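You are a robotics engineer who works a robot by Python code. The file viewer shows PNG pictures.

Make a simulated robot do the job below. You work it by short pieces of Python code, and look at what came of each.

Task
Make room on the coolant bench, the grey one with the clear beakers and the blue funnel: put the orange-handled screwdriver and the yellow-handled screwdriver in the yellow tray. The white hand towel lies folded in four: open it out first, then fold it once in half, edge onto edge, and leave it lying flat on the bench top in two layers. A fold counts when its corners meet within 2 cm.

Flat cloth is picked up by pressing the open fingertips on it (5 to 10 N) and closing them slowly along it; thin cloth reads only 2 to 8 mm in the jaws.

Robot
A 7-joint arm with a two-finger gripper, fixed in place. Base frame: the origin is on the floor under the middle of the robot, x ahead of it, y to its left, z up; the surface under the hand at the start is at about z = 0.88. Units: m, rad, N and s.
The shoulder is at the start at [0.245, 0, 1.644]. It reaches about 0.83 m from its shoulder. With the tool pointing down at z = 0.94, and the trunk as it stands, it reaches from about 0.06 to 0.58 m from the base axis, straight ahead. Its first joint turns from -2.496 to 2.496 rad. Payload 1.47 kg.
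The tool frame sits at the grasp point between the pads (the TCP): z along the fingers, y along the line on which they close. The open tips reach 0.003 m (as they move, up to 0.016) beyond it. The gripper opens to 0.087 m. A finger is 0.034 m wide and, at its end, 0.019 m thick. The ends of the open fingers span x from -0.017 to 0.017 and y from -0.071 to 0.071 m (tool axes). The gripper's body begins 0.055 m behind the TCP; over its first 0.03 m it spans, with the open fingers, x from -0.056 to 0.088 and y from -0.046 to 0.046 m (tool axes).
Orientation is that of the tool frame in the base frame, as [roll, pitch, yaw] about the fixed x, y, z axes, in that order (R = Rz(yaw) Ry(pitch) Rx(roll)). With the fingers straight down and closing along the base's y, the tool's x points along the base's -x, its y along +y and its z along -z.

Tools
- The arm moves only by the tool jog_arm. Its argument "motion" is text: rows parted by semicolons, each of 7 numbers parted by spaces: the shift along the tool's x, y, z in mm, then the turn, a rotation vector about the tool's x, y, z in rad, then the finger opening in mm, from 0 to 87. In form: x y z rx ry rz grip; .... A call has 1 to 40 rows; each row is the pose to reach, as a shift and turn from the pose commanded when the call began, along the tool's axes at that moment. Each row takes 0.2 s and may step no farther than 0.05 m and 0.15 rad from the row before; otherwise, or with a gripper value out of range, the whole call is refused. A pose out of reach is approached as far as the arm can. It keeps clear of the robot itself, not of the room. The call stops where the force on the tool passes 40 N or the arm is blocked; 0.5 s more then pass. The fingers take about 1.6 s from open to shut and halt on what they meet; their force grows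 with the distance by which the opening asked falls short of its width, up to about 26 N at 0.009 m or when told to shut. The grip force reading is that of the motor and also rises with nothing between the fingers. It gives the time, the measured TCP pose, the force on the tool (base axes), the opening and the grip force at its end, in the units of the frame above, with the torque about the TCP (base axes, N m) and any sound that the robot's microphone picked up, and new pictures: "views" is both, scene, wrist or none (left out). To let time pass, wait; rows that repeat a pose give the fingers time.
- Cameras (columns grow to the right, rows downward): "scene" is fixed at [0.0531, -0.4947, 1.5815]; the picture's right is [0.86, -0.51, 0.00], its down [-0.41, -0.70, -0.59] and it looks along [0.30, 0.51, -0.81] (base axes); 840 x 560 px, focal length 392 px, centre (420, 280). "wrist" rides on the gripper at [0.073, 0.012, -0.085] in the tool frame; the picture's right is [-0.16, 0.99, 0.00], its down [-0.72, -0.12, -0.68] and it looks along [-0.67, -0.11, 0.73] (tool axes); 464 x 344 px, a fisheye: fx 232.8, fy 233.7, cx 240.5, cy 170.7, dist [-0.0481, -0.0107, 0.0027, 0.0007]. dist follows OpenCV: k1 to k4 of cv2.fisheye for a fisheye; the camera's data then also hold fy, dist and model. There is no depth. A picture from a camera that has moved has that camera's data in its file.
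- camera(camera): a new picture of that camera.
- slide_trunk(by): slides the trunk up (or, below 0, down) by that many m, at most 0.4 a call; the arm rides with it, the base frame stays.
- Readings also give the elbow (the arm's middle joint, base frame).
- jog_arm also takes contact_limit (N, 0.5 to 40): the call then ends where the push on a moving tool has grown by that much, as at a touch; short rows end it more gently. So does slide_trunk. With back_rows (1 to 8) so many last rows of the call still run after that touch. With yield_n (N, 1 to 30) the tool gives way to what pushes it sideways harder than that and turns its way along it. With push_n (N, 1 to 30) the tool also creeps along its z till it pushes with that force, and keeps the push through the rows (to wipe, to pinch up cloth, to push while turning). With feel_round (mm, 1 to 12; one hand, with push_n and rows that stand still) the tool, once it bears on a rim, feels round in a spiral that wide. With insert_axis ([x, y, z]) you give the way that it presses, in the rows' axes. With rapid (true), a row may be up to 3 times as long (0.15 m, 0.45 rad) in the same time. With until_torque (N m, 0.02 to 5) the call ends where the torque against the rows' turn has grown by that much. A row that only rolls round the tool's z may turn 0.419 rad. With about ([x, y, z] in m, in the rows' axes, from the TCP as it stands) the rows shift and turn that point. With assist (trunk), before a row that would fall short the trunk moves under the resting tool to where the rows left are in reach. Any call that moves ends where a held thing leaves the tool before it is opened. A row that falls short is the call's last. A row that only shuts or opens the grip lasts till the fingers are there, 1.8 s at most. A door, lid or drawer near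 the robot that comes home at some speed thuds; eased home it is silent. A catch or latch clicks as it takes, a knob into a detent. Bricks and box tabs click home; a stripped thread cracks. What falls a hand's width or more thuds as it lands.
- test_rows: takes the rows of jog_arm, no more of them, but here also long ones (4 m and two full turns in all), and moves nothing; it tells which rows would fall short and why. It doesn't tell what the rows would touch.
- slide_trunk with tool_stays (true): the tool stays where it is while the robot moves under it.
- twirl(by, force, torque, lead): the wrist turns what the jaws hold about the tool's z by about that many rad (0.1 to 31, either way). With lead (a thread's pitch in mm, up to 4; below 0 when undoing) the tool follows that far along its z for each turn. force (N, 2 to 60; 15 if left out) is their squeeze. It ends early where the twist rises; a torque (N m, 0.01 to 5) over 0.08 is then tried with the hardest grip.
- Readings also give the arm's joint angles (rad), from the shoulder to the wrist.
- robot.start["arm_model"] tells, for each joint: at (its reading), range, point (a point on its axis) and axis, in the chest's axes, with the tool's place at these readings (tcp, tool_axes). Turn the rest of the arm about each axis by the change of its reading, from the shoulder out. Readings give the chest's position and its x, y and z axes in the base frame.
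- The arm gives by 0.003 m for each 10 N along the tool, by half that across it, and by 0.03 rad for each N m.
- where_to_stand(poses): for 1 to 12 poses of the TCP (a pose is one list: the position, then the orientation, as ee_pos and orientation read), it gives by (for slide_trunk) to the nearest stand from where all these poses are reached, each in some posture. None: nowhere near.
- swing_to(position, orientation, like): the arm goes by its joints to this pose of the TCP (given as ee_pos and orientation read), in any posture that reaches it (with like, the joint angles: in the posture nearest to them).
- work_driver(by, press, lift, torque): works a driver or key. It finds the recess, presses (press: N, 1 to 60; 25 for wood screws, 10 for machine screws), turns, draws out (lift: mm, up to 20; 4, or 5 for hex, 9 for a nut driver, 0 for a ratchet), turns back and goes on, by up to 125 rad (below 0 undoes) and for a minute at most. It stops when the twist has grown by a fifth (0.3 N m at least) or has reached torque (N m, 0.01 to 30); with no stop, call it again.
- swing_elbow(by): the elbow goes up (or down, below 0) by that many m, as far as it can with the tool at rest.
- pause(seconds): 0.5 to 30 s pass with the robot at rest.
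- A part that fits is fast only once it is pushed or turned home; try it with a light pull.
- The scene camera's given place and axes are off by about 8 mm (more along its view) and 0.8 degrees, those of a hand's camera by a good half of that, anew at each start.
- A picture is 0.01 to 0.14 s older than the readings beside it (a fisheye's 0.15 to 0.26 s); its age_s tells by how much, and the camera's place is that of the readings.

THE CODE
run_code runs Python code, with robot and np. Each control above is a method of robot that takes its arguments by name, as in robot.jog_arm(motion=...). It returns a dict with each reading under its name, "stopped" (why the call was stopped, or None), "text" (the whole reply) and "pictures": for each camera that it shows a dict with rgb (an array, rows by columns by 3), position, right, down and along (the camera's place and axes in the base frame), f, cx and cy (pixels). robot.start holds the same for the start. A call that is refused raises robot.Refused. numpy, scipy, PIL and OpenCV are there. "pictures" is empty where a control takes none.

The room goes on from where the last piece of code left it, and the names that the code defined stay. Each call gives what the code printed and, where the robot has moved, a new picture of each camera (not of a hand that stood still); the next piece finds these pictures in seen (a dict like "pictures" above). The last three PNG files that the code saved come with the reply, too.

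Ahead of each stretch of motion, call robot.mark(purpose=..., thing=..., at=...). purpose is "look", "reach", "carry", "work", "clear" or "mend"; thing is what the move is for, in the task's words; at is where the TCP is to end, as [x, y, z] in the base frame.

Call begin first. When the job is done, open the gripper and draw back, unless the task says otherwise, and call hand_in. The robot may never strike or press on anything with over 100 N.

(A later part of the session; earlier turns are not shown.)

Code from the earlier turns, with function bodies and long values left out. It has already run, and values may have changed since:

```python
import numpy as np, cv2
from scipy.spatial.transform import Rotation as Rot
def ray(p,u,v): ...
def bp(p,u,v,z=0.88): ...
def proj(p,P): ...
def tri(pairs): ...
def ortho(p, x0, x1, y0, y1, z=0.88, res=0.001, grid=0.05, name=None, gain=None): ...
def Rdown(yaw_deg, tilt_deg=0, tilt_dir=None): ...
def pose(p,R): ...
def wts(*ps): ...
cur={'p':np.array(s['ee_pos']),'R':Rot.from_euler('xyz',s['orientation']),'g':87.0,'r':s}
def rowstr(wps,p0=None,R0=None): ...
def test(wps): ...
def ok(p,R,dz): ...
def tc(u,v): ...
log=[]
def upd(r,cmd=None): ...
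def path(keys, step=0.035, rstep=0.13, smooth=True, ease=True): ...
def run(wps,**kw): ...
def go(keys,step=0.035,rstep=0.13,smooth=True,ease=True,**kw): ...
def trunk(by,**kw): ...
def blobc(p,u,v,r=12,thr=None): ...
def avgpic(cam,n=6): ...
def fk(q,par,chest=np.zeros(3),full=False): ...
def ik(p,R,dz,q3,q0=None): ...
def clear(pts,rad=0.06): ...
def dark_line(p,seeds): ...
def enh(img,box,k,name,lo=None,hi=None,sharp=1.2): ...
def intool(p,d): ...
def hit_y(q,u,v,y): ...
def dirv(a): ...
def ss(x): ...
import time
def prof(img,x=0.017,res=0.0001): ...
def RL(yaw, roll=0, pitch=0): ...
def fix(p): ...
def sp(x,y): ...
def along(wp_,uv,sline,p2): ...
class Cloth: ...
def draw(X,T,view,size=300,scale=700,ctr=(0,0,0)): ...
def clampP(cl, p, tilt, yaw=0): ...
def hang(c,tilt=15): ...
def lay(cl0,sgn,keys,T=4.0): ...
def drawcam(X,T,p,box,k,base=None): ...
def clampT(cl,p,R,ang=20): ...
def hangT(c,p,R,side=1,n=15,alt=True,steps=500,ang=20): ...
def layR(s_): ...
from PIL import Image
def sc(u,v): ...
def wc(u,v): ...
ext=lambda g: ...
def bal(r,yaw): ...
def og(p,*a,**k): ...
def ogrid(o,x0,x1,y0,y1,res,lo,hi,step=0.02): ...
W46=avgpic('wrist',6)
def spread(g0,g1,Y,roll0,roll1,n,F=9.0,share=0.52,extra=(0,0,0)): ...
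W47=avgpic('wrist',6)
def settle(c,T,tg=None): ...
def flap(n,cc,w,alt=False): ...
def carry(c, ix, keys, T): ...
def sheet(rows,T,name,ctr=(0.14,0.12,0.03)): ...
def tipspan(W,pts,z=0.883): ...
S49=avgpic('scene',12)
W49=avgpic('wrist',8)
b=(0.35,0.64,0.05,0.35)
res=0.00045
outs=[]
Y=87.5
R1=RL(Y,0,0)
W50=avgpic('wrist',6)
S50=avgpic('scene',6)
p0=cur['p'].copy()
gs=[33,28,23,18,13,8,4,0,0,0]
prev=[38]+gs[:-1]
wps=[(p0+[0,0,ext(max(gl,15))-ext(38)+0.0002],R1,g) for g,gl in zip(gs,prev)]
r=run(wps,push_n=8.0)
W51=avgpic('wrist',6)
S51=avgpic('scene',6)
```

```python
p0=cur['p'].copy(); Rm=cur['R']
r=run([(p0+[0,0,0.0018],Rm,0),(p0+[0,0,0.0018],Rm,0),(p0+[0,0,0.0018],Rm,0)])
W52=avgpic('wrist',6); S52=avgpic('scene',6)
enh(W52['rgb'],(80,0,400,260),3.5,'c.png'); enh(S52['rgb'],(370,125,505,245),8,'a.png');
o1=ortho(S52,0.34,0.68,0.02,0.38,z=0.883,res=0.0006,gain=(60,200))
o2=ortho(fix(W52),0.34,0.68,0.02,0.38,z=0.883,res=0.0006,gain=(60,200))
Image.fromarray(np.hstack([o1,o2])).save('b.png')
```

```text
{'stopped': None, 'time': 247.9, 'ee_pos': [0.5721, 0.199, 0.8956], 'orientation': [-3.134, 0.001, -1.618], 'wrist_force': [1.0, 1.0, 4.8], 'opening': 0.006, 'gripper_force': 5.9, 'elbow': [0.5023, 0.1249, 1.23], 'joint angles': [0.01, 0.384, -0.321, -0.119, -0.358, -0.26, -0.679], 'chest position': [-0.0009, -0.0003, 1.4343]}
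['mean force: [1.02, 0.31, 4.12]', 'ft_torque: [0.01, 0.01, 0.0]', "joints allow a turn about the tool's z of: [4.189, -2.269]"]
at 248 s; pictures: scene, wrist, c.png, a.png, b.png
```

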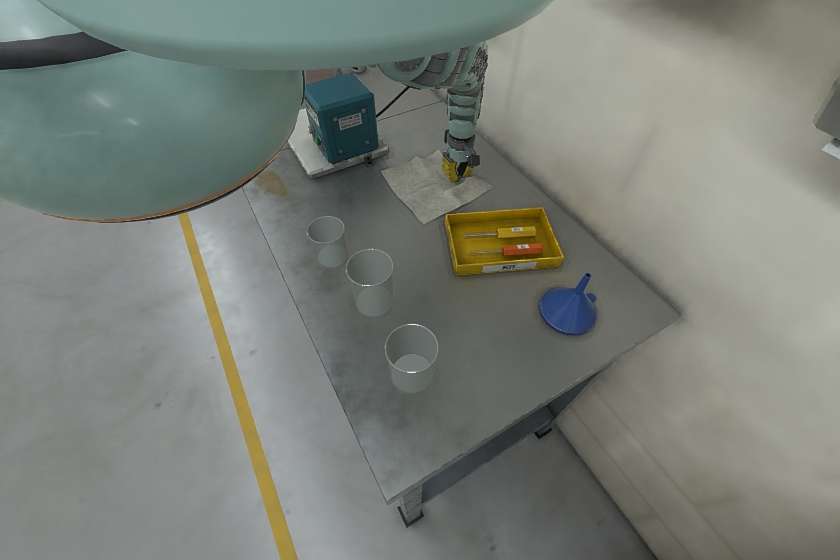

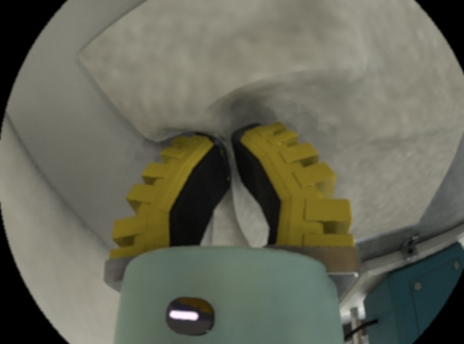

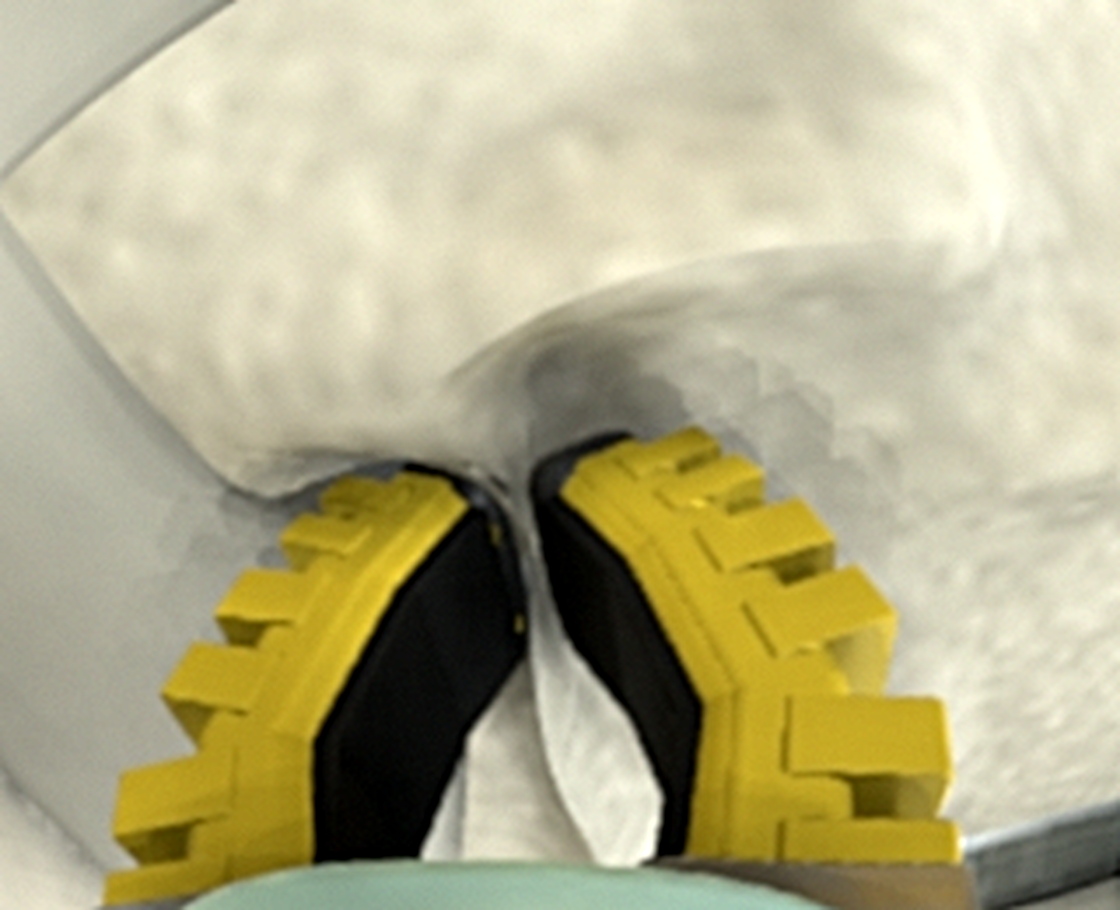

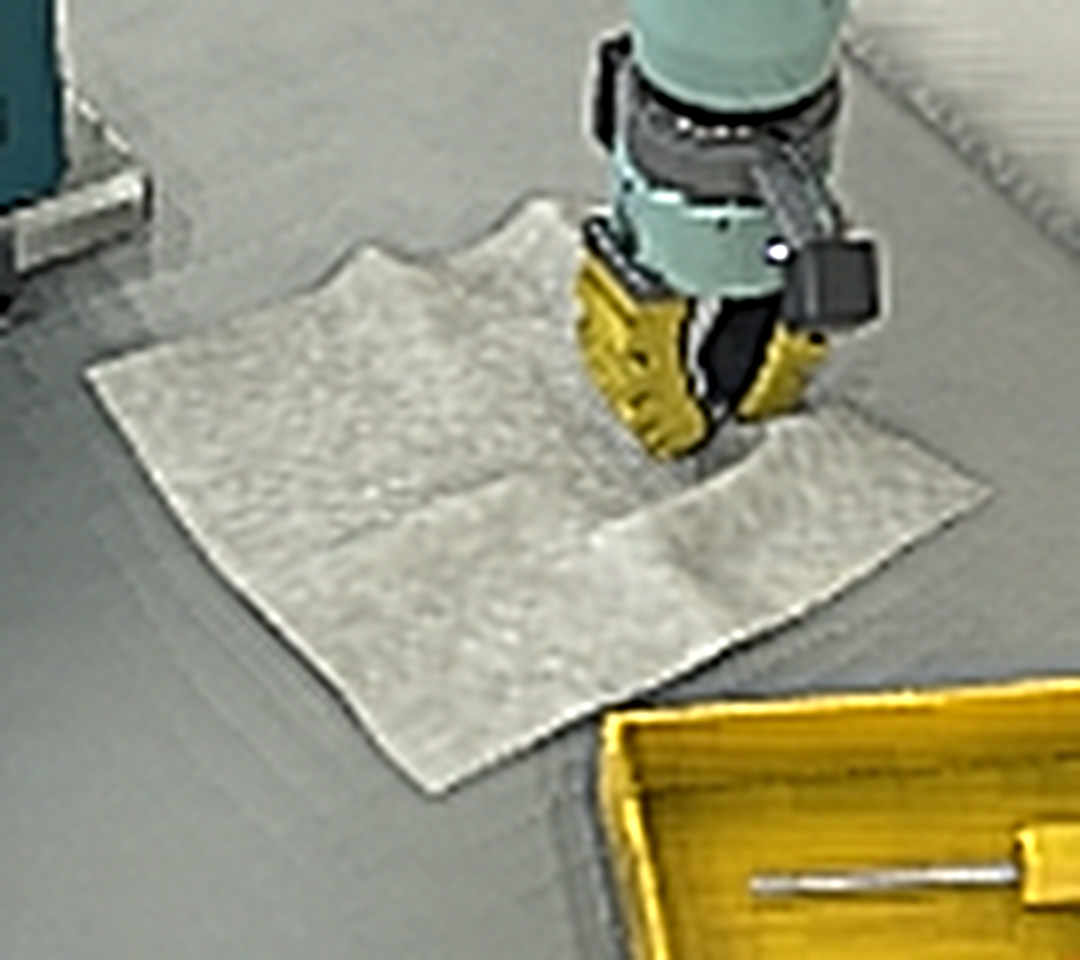

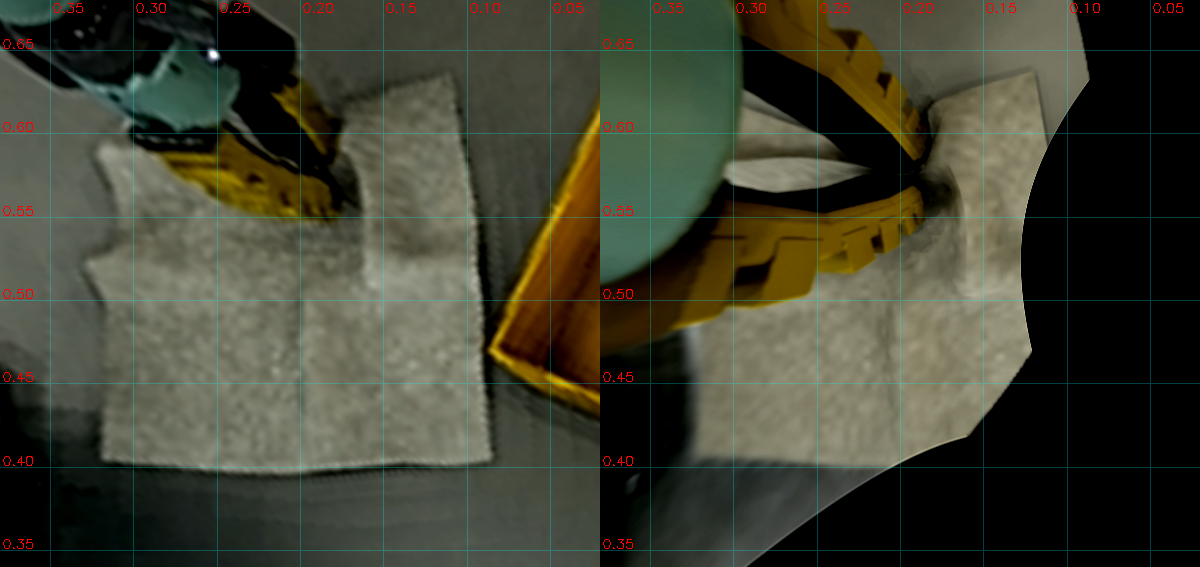

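```python
for l in log:
    if 72<l['time']<125 or l['time']>238:
        print(l['time'],l['ee_pos'],l['opening'],l['wrist_force'],l['gripper_force'],(l['stopped'] or '')[:30])
print(r['text'])
enh(W52['rgb'],(180,90,300,210),9,'c.png');
```

```text
72.8 [0.5454, 0.312, 0.916] 0.047 [0.1, 0.0, 0.0] 4.4 
74.6 [0.5492, 0.3104, 0.9016] 0.0473 [0.7, 0.0, 1.0] 4.4 stopped in row 6: the force on
76.0 [0.5588, 0.3105, 0.9029] 0.0277 [0.5, -0.2, 1.8] 5.2 
77.3 [0.5504, 0.3099, 0.9063] 0.0036 [0.3, 1.3, 0.1] 7.6 
81.4 [0.5599, 0.2398, 1.0019] 0.0032 [0.4, 1.1, -0.3] 6.3 
84.4 [0.559, 0.2389, 1.1823] 0.0032 [-0.5, -0.3, 0.0] 6.6 
93.4 [0.4951, 0.2175, 1.0194] 0.0032 [0.0, 0.0, 0.3] 6.0 
96.3 [0.3843, 0.1529, 0.9654] 0.0032 [0.5, 0.6, 0.0] 5.6 
98.0 [0.3946, 0.1687, 0.9992] 0.0032 [0.4, 0.2, -0.8] 5.9 
100.6 [0.405, 0.1206, 0.9367] 0.0032 [-0.4, 0.4, 0.7] 5.9 
102.6 [0.414, 0.1021, 0.9719] 0.0322 [-0.1, -0.4, 0.1] 4.2 
105.7 [0.4901, 0.1869, 0.9937] 0.0412 [-0.3, -0.3, 0.3] 4.6 
110.6 [0.5389, 0.1988, 1.0254] 0.0412 [0.3, 0.2, -1.0] 4.1 
112.3 [0.5389, 0.1991, 0.9413] 0.0412 [-0.4, -0.4, -0.4] 4.2 
113.6 [0.5308, 0.2003, 0.9112] 0.0375 [-0.1, 0.1, -0.5] 4.7 
115.8 [0.5311, 0.2004, 0.9116] 0.0 [-0.3, -0.2, 0.8] 20.0 
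121.5 [0.5503, 0.2339, 1.0993] 0.0 [-1.1, 0.0, 0.4] 20.1 
238.8 [0.5717, 0.1989, 0.8981] 0.04 [-2.6, -0.5, 9.5] 4.8 
247.2 [0.5727, 0.1985, 0.8962] 0.0069 [-0.1, -0.3, 8.4] 6.4 
247.9 [0.5721, 0.199, 0.8956] 0.006 [1.0, 1.0, 4.8] 5.9 
time: 247.9
ee_pos: [0.5721, 0.199, 0.8956]
orientation: [-3.134, 0.001, -1.618]
wrist_force: [1.0, 1.0, 4.8]
mean force: [1.02, 0.31, 4.12]
ft_torque: [0.01, 0.01, 0.0]
opening: 0.006
gripper_force: 5.9
joint angles: [0.01, 0.384, -0.321, -0.119, -0.358, -0.26, -0.679]
elbow: [0.5023, 0.1249, 1.23]
joints allow a turn about the tool's z of: [4.189, -2.269]
trunk travel left (down, up): [-0.81, 0.43]
chest position: [-0.0009, -0.0003, 1.4343]
chest axes: [[1.0, 0.0, 0.0007], [0.0, 1.0, 0.0003], [-0.0007, -0.0003, 1.0]]
at 248 s; pictures: c.png
```

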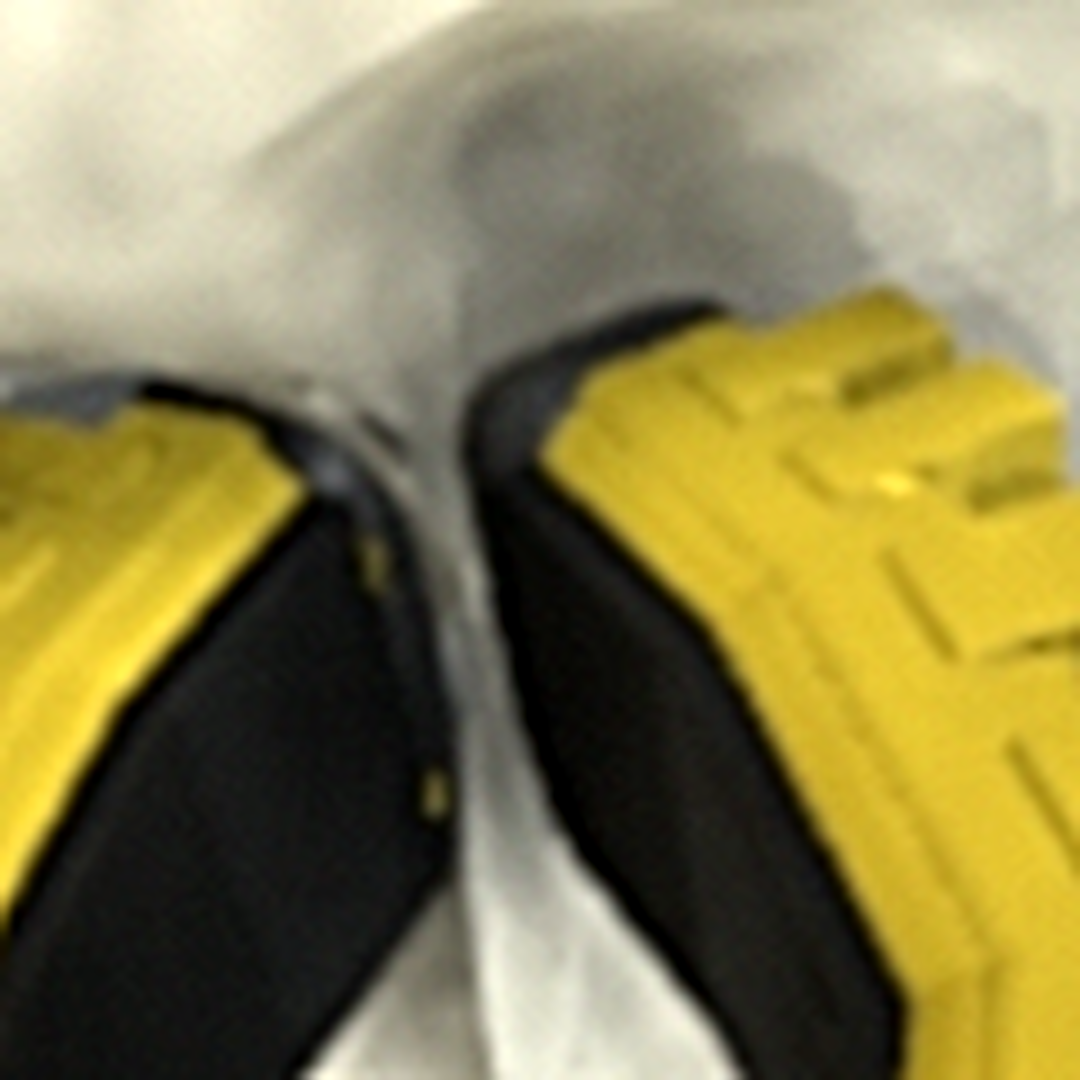

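```python
p0=cur['p'].copy(); Rm=cur['R']
r=run([(p0,Rm,9),(p0,Rm,0),(p0,Rm,0)])
W53=avgpic('wrist',6)
enh(W53['rgb'],(180,90,300,210),9,'c.png');
```

```text
{'stopped': None, 'time': 250.2, 'ee_pos': [0.573, 0.1982, 0.8967], 'orientation': [-3.136, 0.002, -1.616], 'wrist_force': [-0.2, 0.4, 1.4], 'opening': 0.0002, 'gripper_force': 17.4, 'elbow': [0.5005, 0.1204, 1.2293], 'joint angles': [0.014, 0.386, -0.321, -0.119, -0.353, -0.262, -0.684], 'chest position': [-0.0011, -0.0004, 1.4343]}
['mean force: [-0.18, 0.11, 1.14]', 'ft_torque: [-0.04, 0.0, 0.02]', "joints allow a turn about the tool's z of: [4.189, -2.269]"]
at 250 s; pictures: scene, wrist, c.png
```

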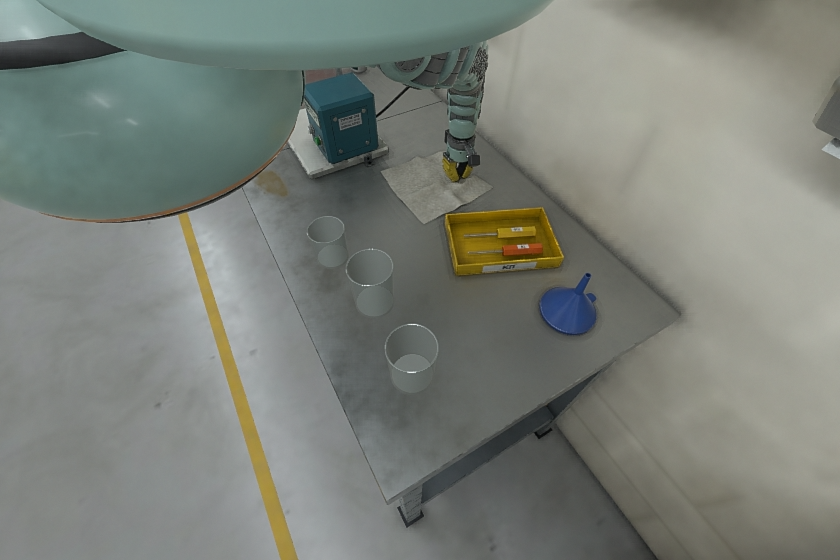

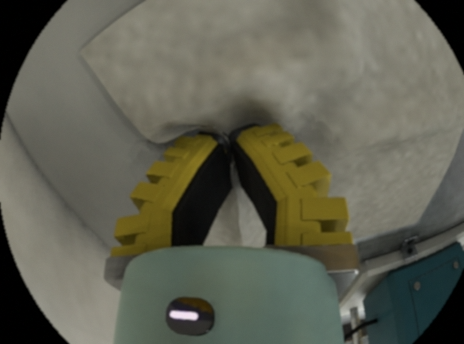

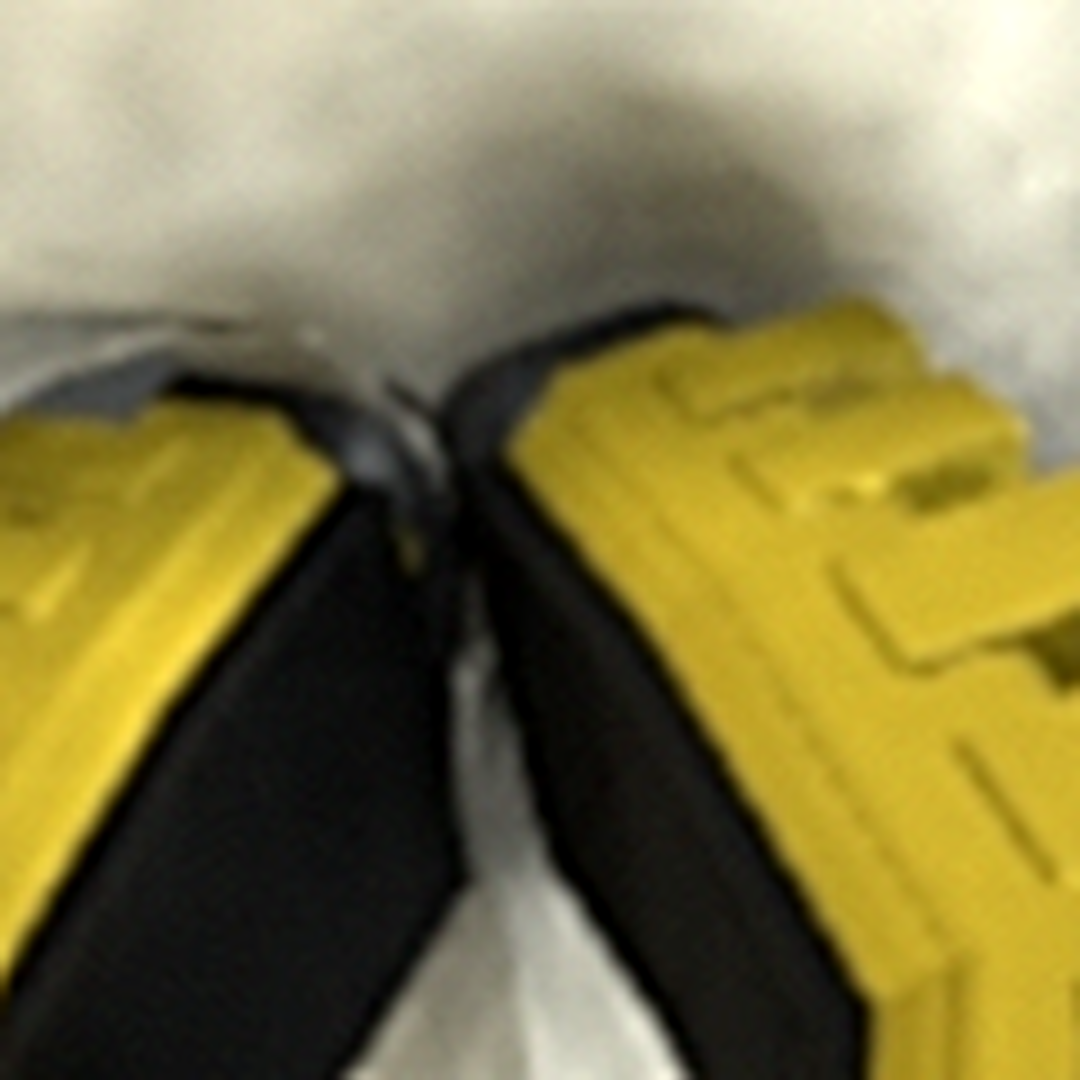

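```python
robot.mark(purpose='work',thing='white hand towel',at=[0.455,0.203,0.905])
wps=path([([0.570,0.199,0.925],RL(88,0,0),0),([0.553,0.200,0.958],RL(89,-3,0),0),([0.53,0.201,0.975],RL(90,-8,0),0)],step=0.02)
print(test(wps)); r=run(wps)
W54=avgpic('wrist',5); S54=avgpic('scene',6)
enh(S54['rgb'],(370,115,505,235),8,'a.png');
Image.fromarray(W54['rgb']).resize((928,688),Image.LANCZOS).save('c.png')
```

```text
every row is in reach
{'stopped': None, 'time': 253.5, 'ee_pos': [0.5299, 0.2018, 0.9694], 'orientation': [-3.01, -0.001, -1.562], 'wrist_force': [0.8, -0.5, -0.9], 'opening': 0.0002, 'gripper_force': 16.4, 'elbow': [0.3442, 0.1612, 1.19], 'joint angles': [-0.232, 0.063, -0.464, 0.386, -0.956, -0.539, -1.332], 'chest position': [-0.0008, 0.0001, 1.4354]}
['ft_torque: [0.0, 0.01, -0.01]', "joints allow a turn about the tool's z of: [4.363, -2.443]"]
at 255 s; pictures: scene, wrist, a.png, c.png
```

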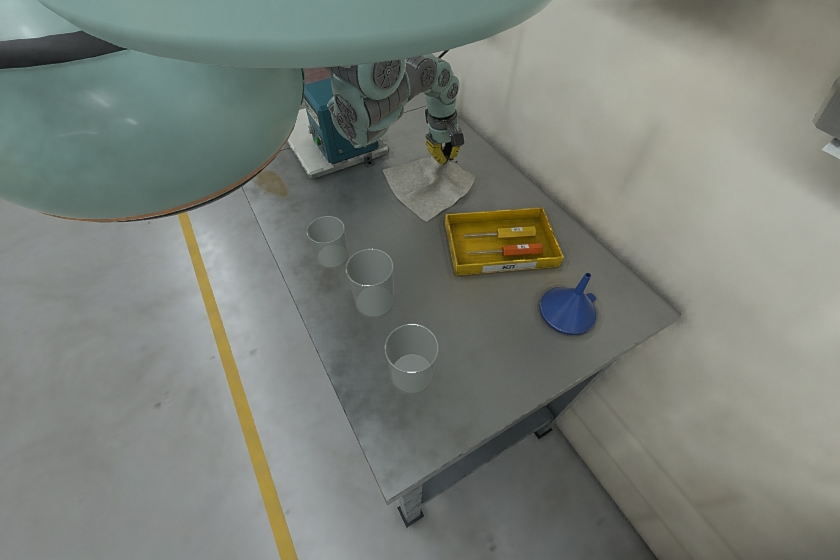

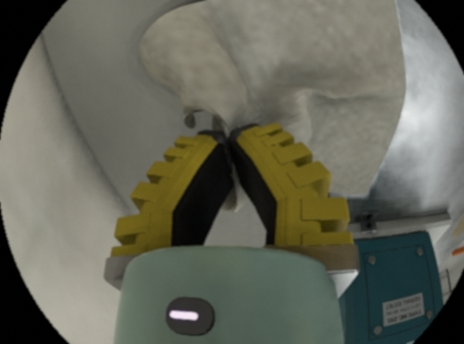

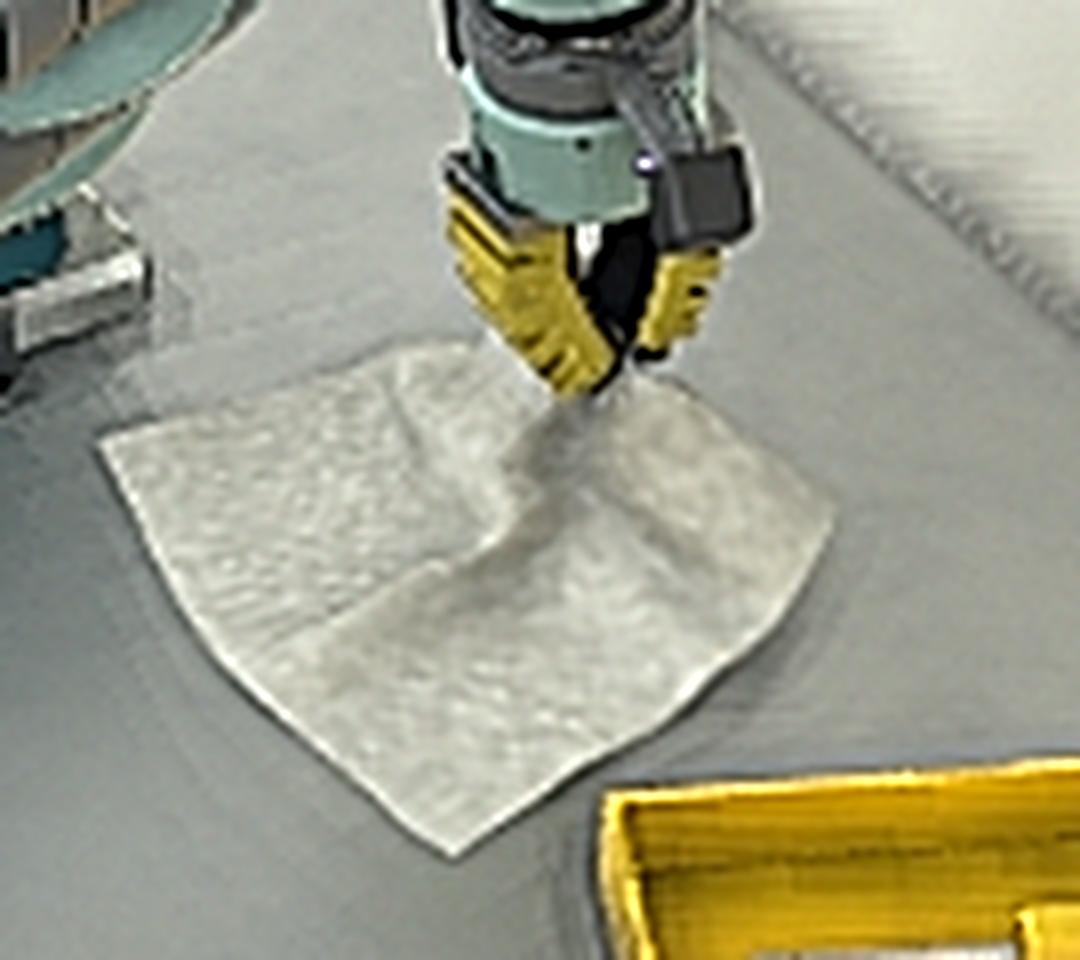

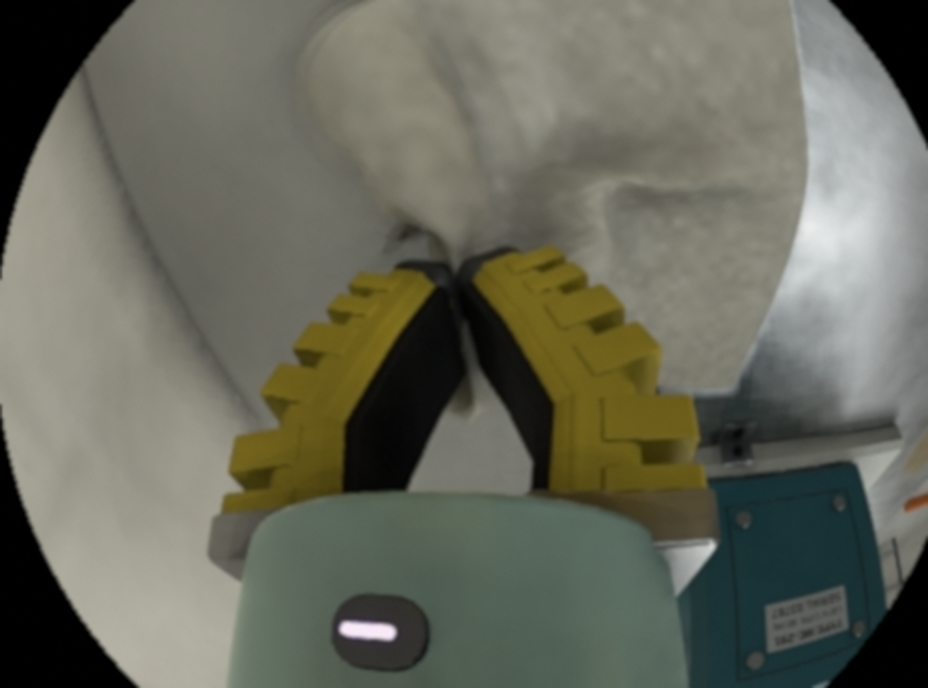

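```python
W54=avgpic('wrist',10); S54=avgpic('scene',10)
enh(W54['rgb'],(130,0,410,215),4.5,'c.png')
o1=ortho(S54,0.36,0.68,0.04,0.38,z=0.883,res=0.00055,gain=(60,200))
o2=ortho(fix(W54),0.36,0.68,0.04,0.38,z=0.883,res=0.00055,gain=(60,200))
Image.fromarray(np.hstack([o1,o2])).save('b.png')
print(W54['position'])
import shutil; print(shutil.which('gcc'),shutil.which('cc'),shutil.which('clang')); import os; print(os.cpu_count())
```

```text
[0.5068 0.1276 1.051 ]
None None None
2
at 262 s; pictures: c.png, b.png
```

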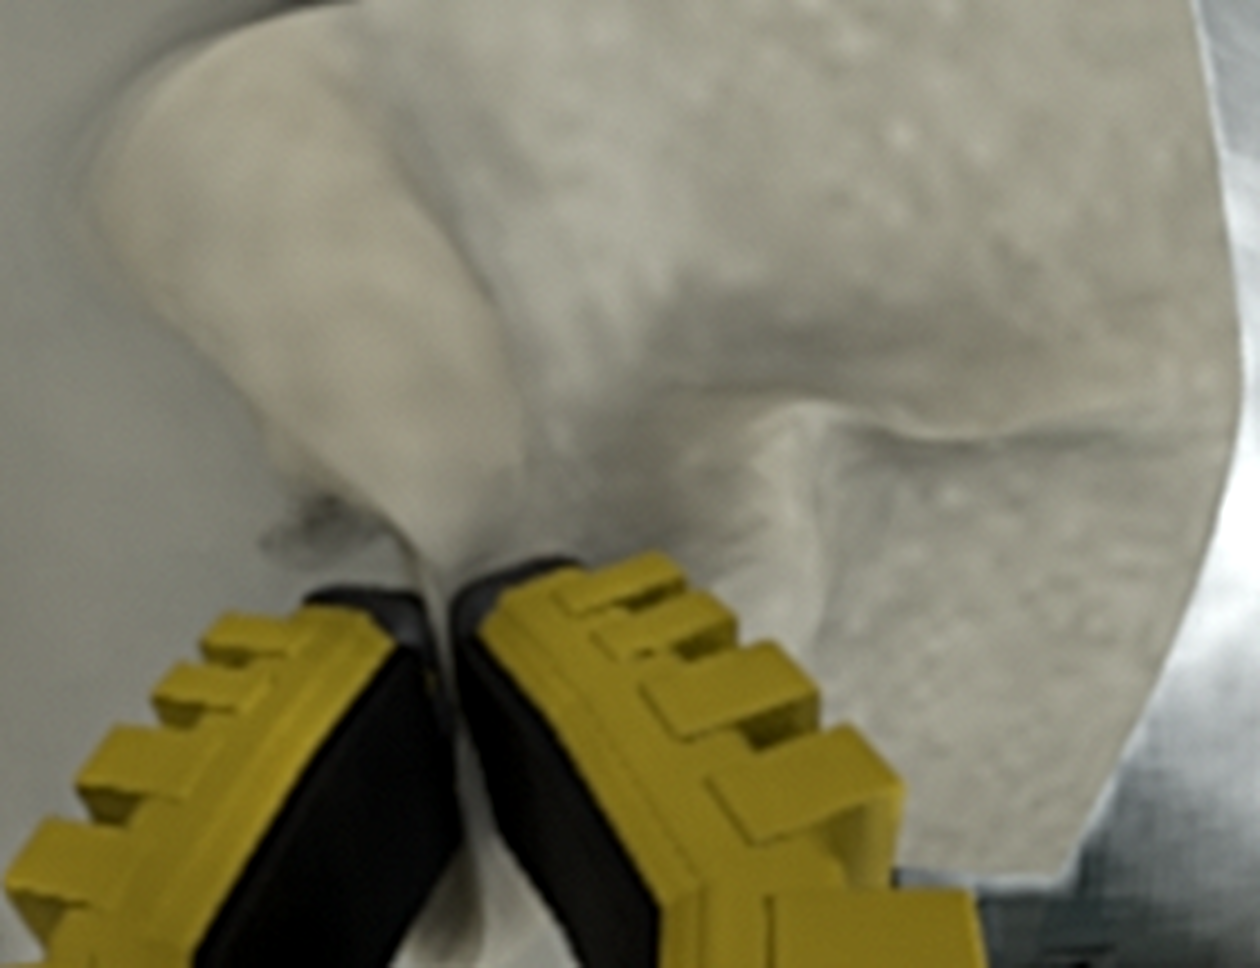

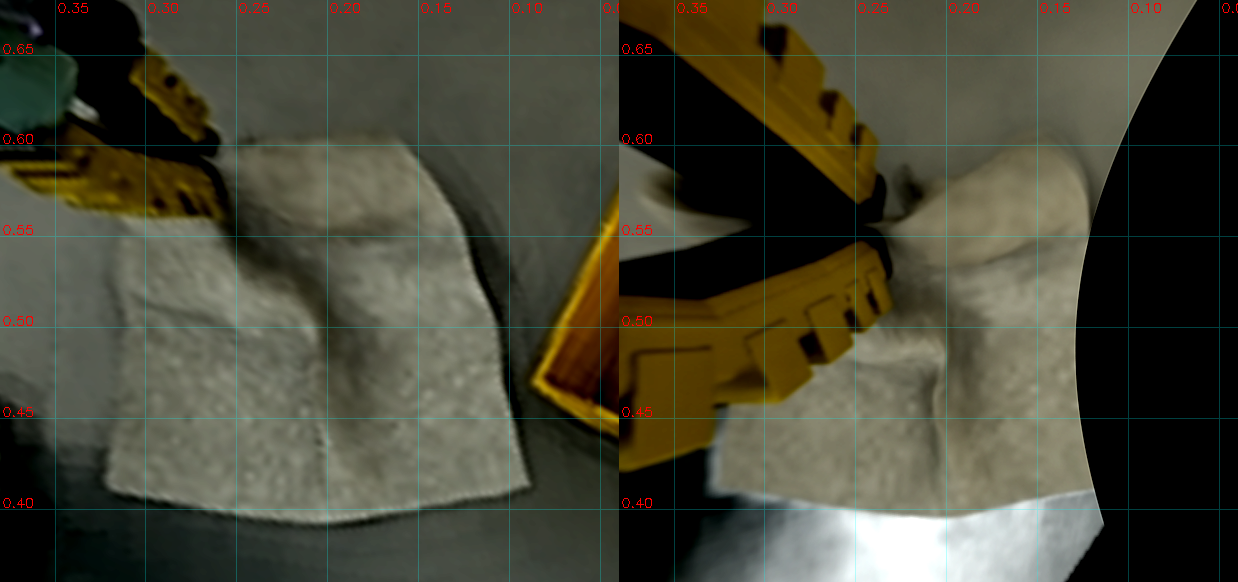

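```python
src='''
import numpy as np, scipy.sparse as sps
from scipy.spatial import cKDTree
def cr(a,b): return np.stack([a[:,1]*b[:,2]-a[:,2]*b[:,1],a[:,2]*b[:,0]-a[:,0]*b[:,2],a[:,0]*b[:,1]-a[:,1]*b[:,0]],1)
def dt_(a,b): return np.einsum('ij,ij->i',a,b)
class C2:
    def __init__(s,n=15,L=0.238,Lg=0.011,mu=0.36,muc=0.7,diag=0,dt=5e-4,th=0.0025,damp=2.0,cre=0.0,shear=0.5):
        s.n=n;s.dt=dt;s.mu=mu;s.muc=muc;s.th=th;s.damp=damp;h=L/(n-1);s.h=h
        g=np.linspace(0,L,n);U,V=np.meshgrid(g,g,indexing='ij');s.uv=np.c_[U.ravel(),V.ravel()]
        I=lambda i,j:i*n+j;T=[]
        for i in range(n-1):
            for j in range(n-1):
                d={0:0,1:1,2:(i+j)%2}[diag]
                T+=[(I(i,j),I(i+1,j),I(i,j+1)),(I(i+1,j),I(i+1,j+1),I(i,j+1))] if d else [(I(i,j),I(i+1,j),I(i+1,j+1)),(I(i,j),I(i+1,j+1),I(i,j+1))]
        s.T=np.array(T);N=n*n;s.N=N;s.m=np.full(N,h*h)
        he={}
        for t in T:
            for k in range(3): he[(t[k],t[(k+1)%3])]=t[(k+2)%3]
        E=sorted({tuple(sorted(e)) for e in he});s.E=np.array(E)
        s.l0=np.linalg.norm(s.uv[s.E[:,0]]-s.uv[s.E[:,1]],axis=1)
        s.D=sps.csr_matrix((np.tile([1.,-1],len(E)),(np.repeat(np.arange(len(E)),2),s.E.ravel())),shape=(len(E),N));s.Dt=s.D.T.tocsr()
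        s.k=np.where(s.l0>1.2*h,shear,1.0)*h*h*0.22/dt**2;s.c=s.k*dt*0.5
        H=np.array([(a,b,he[(a,b)],he[(b,a)]) for a,b in E if (a,b) in he and (b,a) in he]);s.H=H
        le=np.linalg.norm(s.uv[H[:,0]]-s.uv[H[:,1]],axis=1);s.kb=9.81*Lg**3*le**2/(h*h)
        s.th0=np.zeros(len(H));mid=L/2
        ua,ub=s.uv[H[:,0]],s.uv[H[:,1]]
        c1=(abs(ua[:,0]-mid)<1e-6)&(abs(ub[:,0]-mid)<1e-6);c2=(abs(ua[:,1]-mid)<1e-6)&(abs(ub[:,1]-mid)<1e-6)
        s.th0[c1]=cre;s.th0[c2&(ua[:,0]+ub[:,0]<L)]=cre;s.th0[c2&(ua[:,0]+ub[:,0]>L)]=-cre
        s.S=sps.csr_matrix((np.ones(4*len(H)),(H.T.ravel(),np.arange(4*len(H)))),shape=(N,4*len(H)))
        s.x=np.c_[s.uv,np.zeros(N)];s.v=np.zeros((N,3));s.P=np.array([],int);s.i=0;s.ang=np.zeros(len(H))
        s.far=np.linalg.norm(s.uv[:,None]-s.uv[s.T].mean(1)[None],axis=2)>1.15*h
    def bend(s):
        x=s.x;H=s.H;a=x[H[:,0]];e=x[H[:,1]]-a;p=x[H[:,2]]-a;q=x[H[:,3]]-a
        n1=cr(e,p);n2=cr(q,e);l2=dt_(e,e);l=np.sqrt(l2)
        th=np.arctan2(dt_(cr(n1,n2),e)/l,dt_(n1,n2))   # >0: mountain
        th+=2*np.pi*np.round((s.ang-th)/(2*np.pi));w=(th-s.ang)/s.dt;s.ang=th
        M=s.kb*(th-s.th0+0.004*w)
        f1=n1*(M*l/dt_(n1,n1))[:,None];f2=n2*(M*l/dt_(n2,n2))[:,None]
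        t1=(dt_(p,e)/l2)[:,None];t2=(dt_(q,e)/l2)[:,None];fb=-f1*t1-f2*t2
        return s.S@np.vstack([-f1-f2-fb,fb,f1,f2])
    def broad(s):
        x=s.x;X=x[s.T];c=X.mean(1)
        d=cKDTree(x).sparse_distance_matrix(cKDTree(c),0.78*s.h+0.005,output_type='ndarray')
        i,j=d['i'],d['j'];k=s.far[i,j];i,j=i[k],j[k]
        r,_,_=s.near(i,s.T[j]);k=np.sqrt(dt_(r,r))<s.th+0.005
        s.ci,s.ct=i[k],s.T[j[k]]
    def near(s,i,t):
        x=s.x;a=x[t[:,0]];u=x[t[:,1]]-a;v=x[t[:,2]]-a;p=x[i]-a
        uu,uv,vv,pu,pv=dt_(u,u),dt_(u,v),dt_(v,v),dt_(p,u),dt_(p,v);D=uu*vv-uv*uv
        b1=(vv*pu-uv*pv)/D;b2=(uu*pv-uv*pu)/D;B=np.maximum(np.stack([1-b1-b2,b1,b2],1),0);B/=B.sum(1)[:,None]
        return p-u*B[:,1:2]-v*B[:,2:3],B,None
    def step(s,tgt=None):
        dt=s.dt;x=s.x;v=s.v
        d=s.D@x;l=np.sqrt(dt_(d,d));d/=l[:,None]
        f=s.bend()-s.Dt@(d*(s.k*(l-s.l0)+s.c*dt_(s.D@v,d))[:,None])
        v=v*(1-s.damp*dt)+f*(dt/s.m[0]);v[:,2]-=9.81*dt
        if s.i%16==0: s.broad()
        s.i+=1
        if len(s.ci):
            r,B,_=s.near(s.ci,s.ct);dist=np.sqrt(dt_(r,r))+1e-9;k=dist<s.th
            if k.any():
                i,t,B,nn,pen=s.ci[k],s.ct[k],B[k],r[k]/dist[k,None],s.th-dist[k]
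                rv=v[i]-np.einsum('ij,ijk->ik',B,v[t]);vn=dt_(rv,nn)
                cnt=np.bincount(i,minlength=s.N)[i]
                jn=np.maximum(0.1*pen/dt-0.3*vn,0)*0.5/cnt
                vt=rv-nn*vn[:,None];st=np.sqrt(dt_(vt,vt))+1e-9
                J=nn*jn[:,None]-vt*(np.minimum(s.muc*jn,0.25*st/cnt)/st)[:,None]
                idx=np.r_[i,t.T.ravel()];JJ=np.vstack([J,-J*B[:,0:1],-J*B[:,1:2],-J*B[:,2:3]])
                for a in range(3): v[:,a]+=np.bincount(idx,JJ[:,a],s.N)
        jn=np.maximum(-x[:,2]/dt-v[:,2],0);v[:,2]+=jn
        st=np.hypot(v[:,0],v[:,1])+1e-12;v[:,:2]*=np.maximum(1-s.mu*jn/st,0)[:,None]
        if len(s.P): v[s.P]=(tgt-x[s.P])/dt
        s.v=v;s.x=x+dt*v
    def run(s,T,fn=None):
        n=int(T/s.dt)
        for k in range(n): s.step(fn((k+1)/n) if fn else None)
'''
open('c2.py','w').write(src); exec(src)
def flap2(Lg,w,n=15,diag=0):
    c=C2(n=n,Lg=Lg,diag=diag,damp=6)
    nrm=np.array([np.cos(np.radians(22)),np.sin(np.radians(22))])
    s=c.uv@nrm; r=0.008; s0=w+np.pi*r/2
    d=np.maximum(s0-s,0); a=np.minimum(d/r,np.pi)
    sn=np.where(d>0,s0-r*np.sin(a)+np.maximum(d-np.pi*r,0),s); z=r*(1-np.cos(a))
    c.x=np.c_[c.uv+np.outer(sn-s,nrm),z]; c.bend(); c.run(0.7); return c
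t0=time.time()
for Lg in (0.007,0.010,0.014):
    o=[]
    for w in (0.038,0.055,0.077):
        c=flap2(Lg,w); o.append((w,round(float(c.x[:,2].max()),3),np.round(c.x[0],3).tolist()))
    print(Lg,o,time.time()-t0)
```

```text
0.007 [(0.038, 0.002, [0.034, -0.001, 0.002]), (0.055, 0.002, [0.034, -0.001, 0.002]), (0.077, 0.021, [0.115, 0.016, 0.002])] 1.4820334911346436
0.01 [(0.038, 0.0, [0.0, -0.001, 0.0]), (0.055, 0.002, [0.034, -0.001, 0.002]), (0.077, 0.017, [0.092, 0.005, 0.002])] 2.710603713989258
0.014 [(0.038, 0.0, [0.0, -0.001, 0.0]), (0.055, 0.0, [0.001, -0.002, 0.0]), (0.077, 0.017, [0.094, 0.005, 0.002])] 3.7739882469177246
at 262 s; pictures: none, as the robot has not moved
```

```python
import copy
def pinch_model(Lg,diag,cre,n=15,seed=0,shear=0.5):
    c=C2(n=n,Lg=Lg,diag=diag,cre=cre,shear=shear); rs=np.random.RandomState(seed)
    c.x=c.x+[0.372,0.080,0]; c.x[:,2]+=rs.rand(c.N)*0.0006+0.008*np.exp(-((c.uv[:,0]-0.119)/0.018)**2)
    c.run(0.3)
    m=n//2; cols=[m-1,m,m+1]; rows=[n-1-k for k in range(5)]
    ix=np.array([[i*n+j for j in cols] for i in rows]); x0=c.x[ix].copy(); xc=x0[2,1,0]; h=c.h
    def shape(f):
        a2=np.radians(86)*f; a1=np.radians(38)*f
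        px=[h*np.cos(a1)+h*np.cos(a2),h*np.cos(a2),0,-h*np.cos(a2),-h*np.cos(a1)-h*np.cos(a2)]
        pz=[0,h*np.sin(a1),h*np.sin(a1)+h*np.sin(a2),h*np.sin(a1),0]
        X=x0.copy(); w=min(1,f*5)
        X[:,:,0]=(1-w)*x0[:,:,0]+w*(xc+np.array(px))[:,None]; X[:,:,2]=(1-w)*x0[:,:,2]+w*np.array(pz)[:,None]
        return X.reshape(-1,3)
    c.P=ix.ravel(); c.run(1.0,lambda f:shape(np.sqrt(f)))
    c.P=ix[1:4].ravel(); c.tcp=np.array([xc,x0[2,1,1],0.0165]); c.loc=c.x[c.P]-c.tcp; c.ang_=(0,0)
    return c
def mv(c,p,roll,T,yaw=0,ease=True):
    # p world TCP (z above bench .882); roll>0: fingers point to +x
    p0=c.tcp.copy(); p1=np.array([p[0],p[1],p[2]-0.882]); a0=np.array(c.ang_); a1=np.array([roll,yaw])
    n=int(T/c.dt); fs=np.arange(1,n+1)/n
    if ease: fs=fs*fs*(3-2*fs)
    A=a0+np.outer(fs,a1-a0); Rm=Rot.from_euler('yz',A*[-1,1],degrees=True).as_matrix()
    for k in range(n): c.step(p0+(p1-p0)*fs[k]+c.loc@Rm[k].T)
    c.tcp=p1; c.ang_=(roll,yaw)
def view(c,size=240,P=None):
    X=c.x+[0,0,0.883]; im=np.full((size,size,3),90,np.uint8)
    cam=np.array(S54['position']) if P is None else np.array(P)
    uv=(proj(S54,X)-[370,115])*size/135
    nn=np.cross(X[c.T[:,1]]-X[c.T[:,0]],X[c.T[:,2]]-X[c.T[:,0]]); nn/=np.linalg.norm(nn,axis=1)[:,None]
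    d=cam-X[c.T].mean(1); dist=np.linalg.norm(d,axis=1); s=(nn*d).sum(1)/dist
    for i in np.argsort(-dist):
        sh=0.45+0.55*abs(s[i]); col=(255*sh,235*sh,200*sh) if s[i]>0 else (170*sh,200*sh,255*sh)
        cv2.fillConvexPoly(im,uv[c.T[i]].round().astype(np.int32),col)
    return im
def top(c,size=240,v='top'): return draw(c.x,c.T,v,size=size,scale=size/0.36,ctr=(0.5,0.2,0.05))
mods={}; ims=[]; t0=time.time()
for Lg,diag,cre in [(0.008,0,0.5),(0.011,0,0.5),(0.011,1,0.5),(0.011,2,0.0),(0.015,0,0.5)]:
    c=pinch_model(Lg,diag,cre); a=[top(c),view(c)]
    mv(c,(0.570,0.199,0.925),0,0.4); mv(c,(0.553,0.2,0.958),3,0.4,ease=False); mv(c,(0.53,0.201,0.969),8,0.4); mv(c,(0.53,0.201,0.969),8,0.3)
    ims.append(np.hstack(a+[top(c),view(c),top(c,v='x')[:,::-1]])); mods[(Lg,diag,cre)]=c
Image.fromarray(np.vstack(ims)).save('a.png'); print(time.time()-t0)
```

```text
10.442429780960083
at 262 s; pictures: a.png
```

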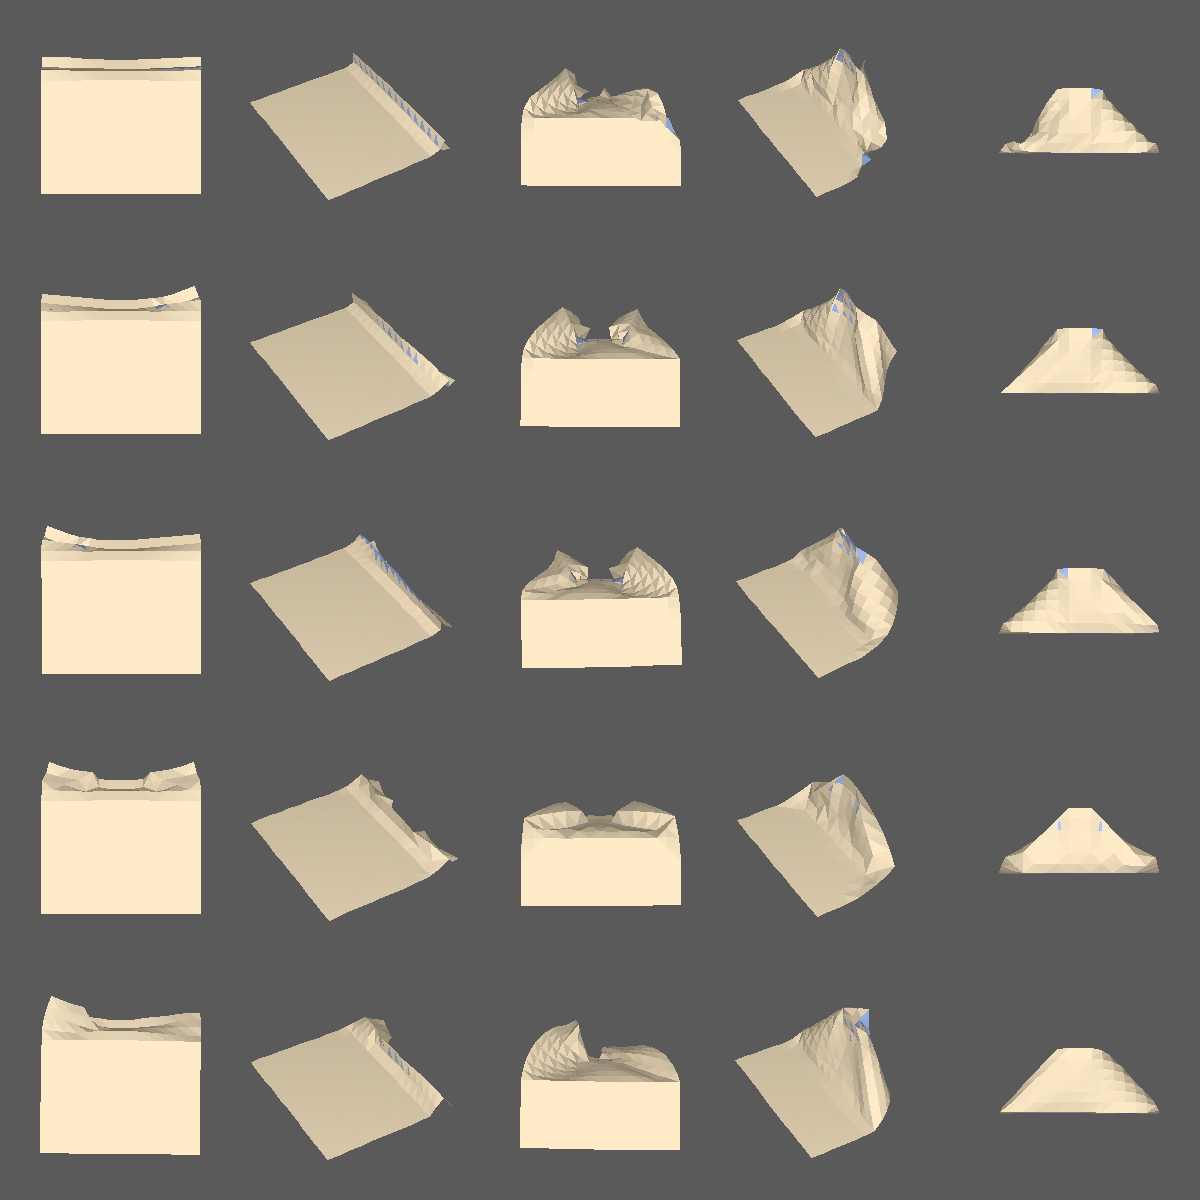

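```python
ims=[]; t0=time.time()
for Lg,diag,cre,sh in [(0.011,0,1.2,0.5),(0.011,2,1.2,0.5),(0.011,0,0.8,0.003),(0.011,2,1.5,0.01),(0.015,0,0.8,0.003)]:
    c=pinch_model(Lg,diag,cre,shear=sh); a=[top(c),view(c)]
    mv(c,(0.570,0.199,0.925),0,0.4); mv(c,(0.553,0.2,0.958),3,0.4,ease=False); mv(c,(0.53,0.201,0.969),8,0.4); mv(c,(0.53,0.201,0.969),8,0.3)
    ims.append(np.hstack(a+[top(c),view(c),top(c,v='x')[:,::-1]])); mods[(Lg,diag,cre,sh)]=c
Image.fromarray(np.vstack(ims)).save('a.png'); print(time.time()-t0)
```

```text
9.336713314056396
at 262 s; pictures: a.png
```

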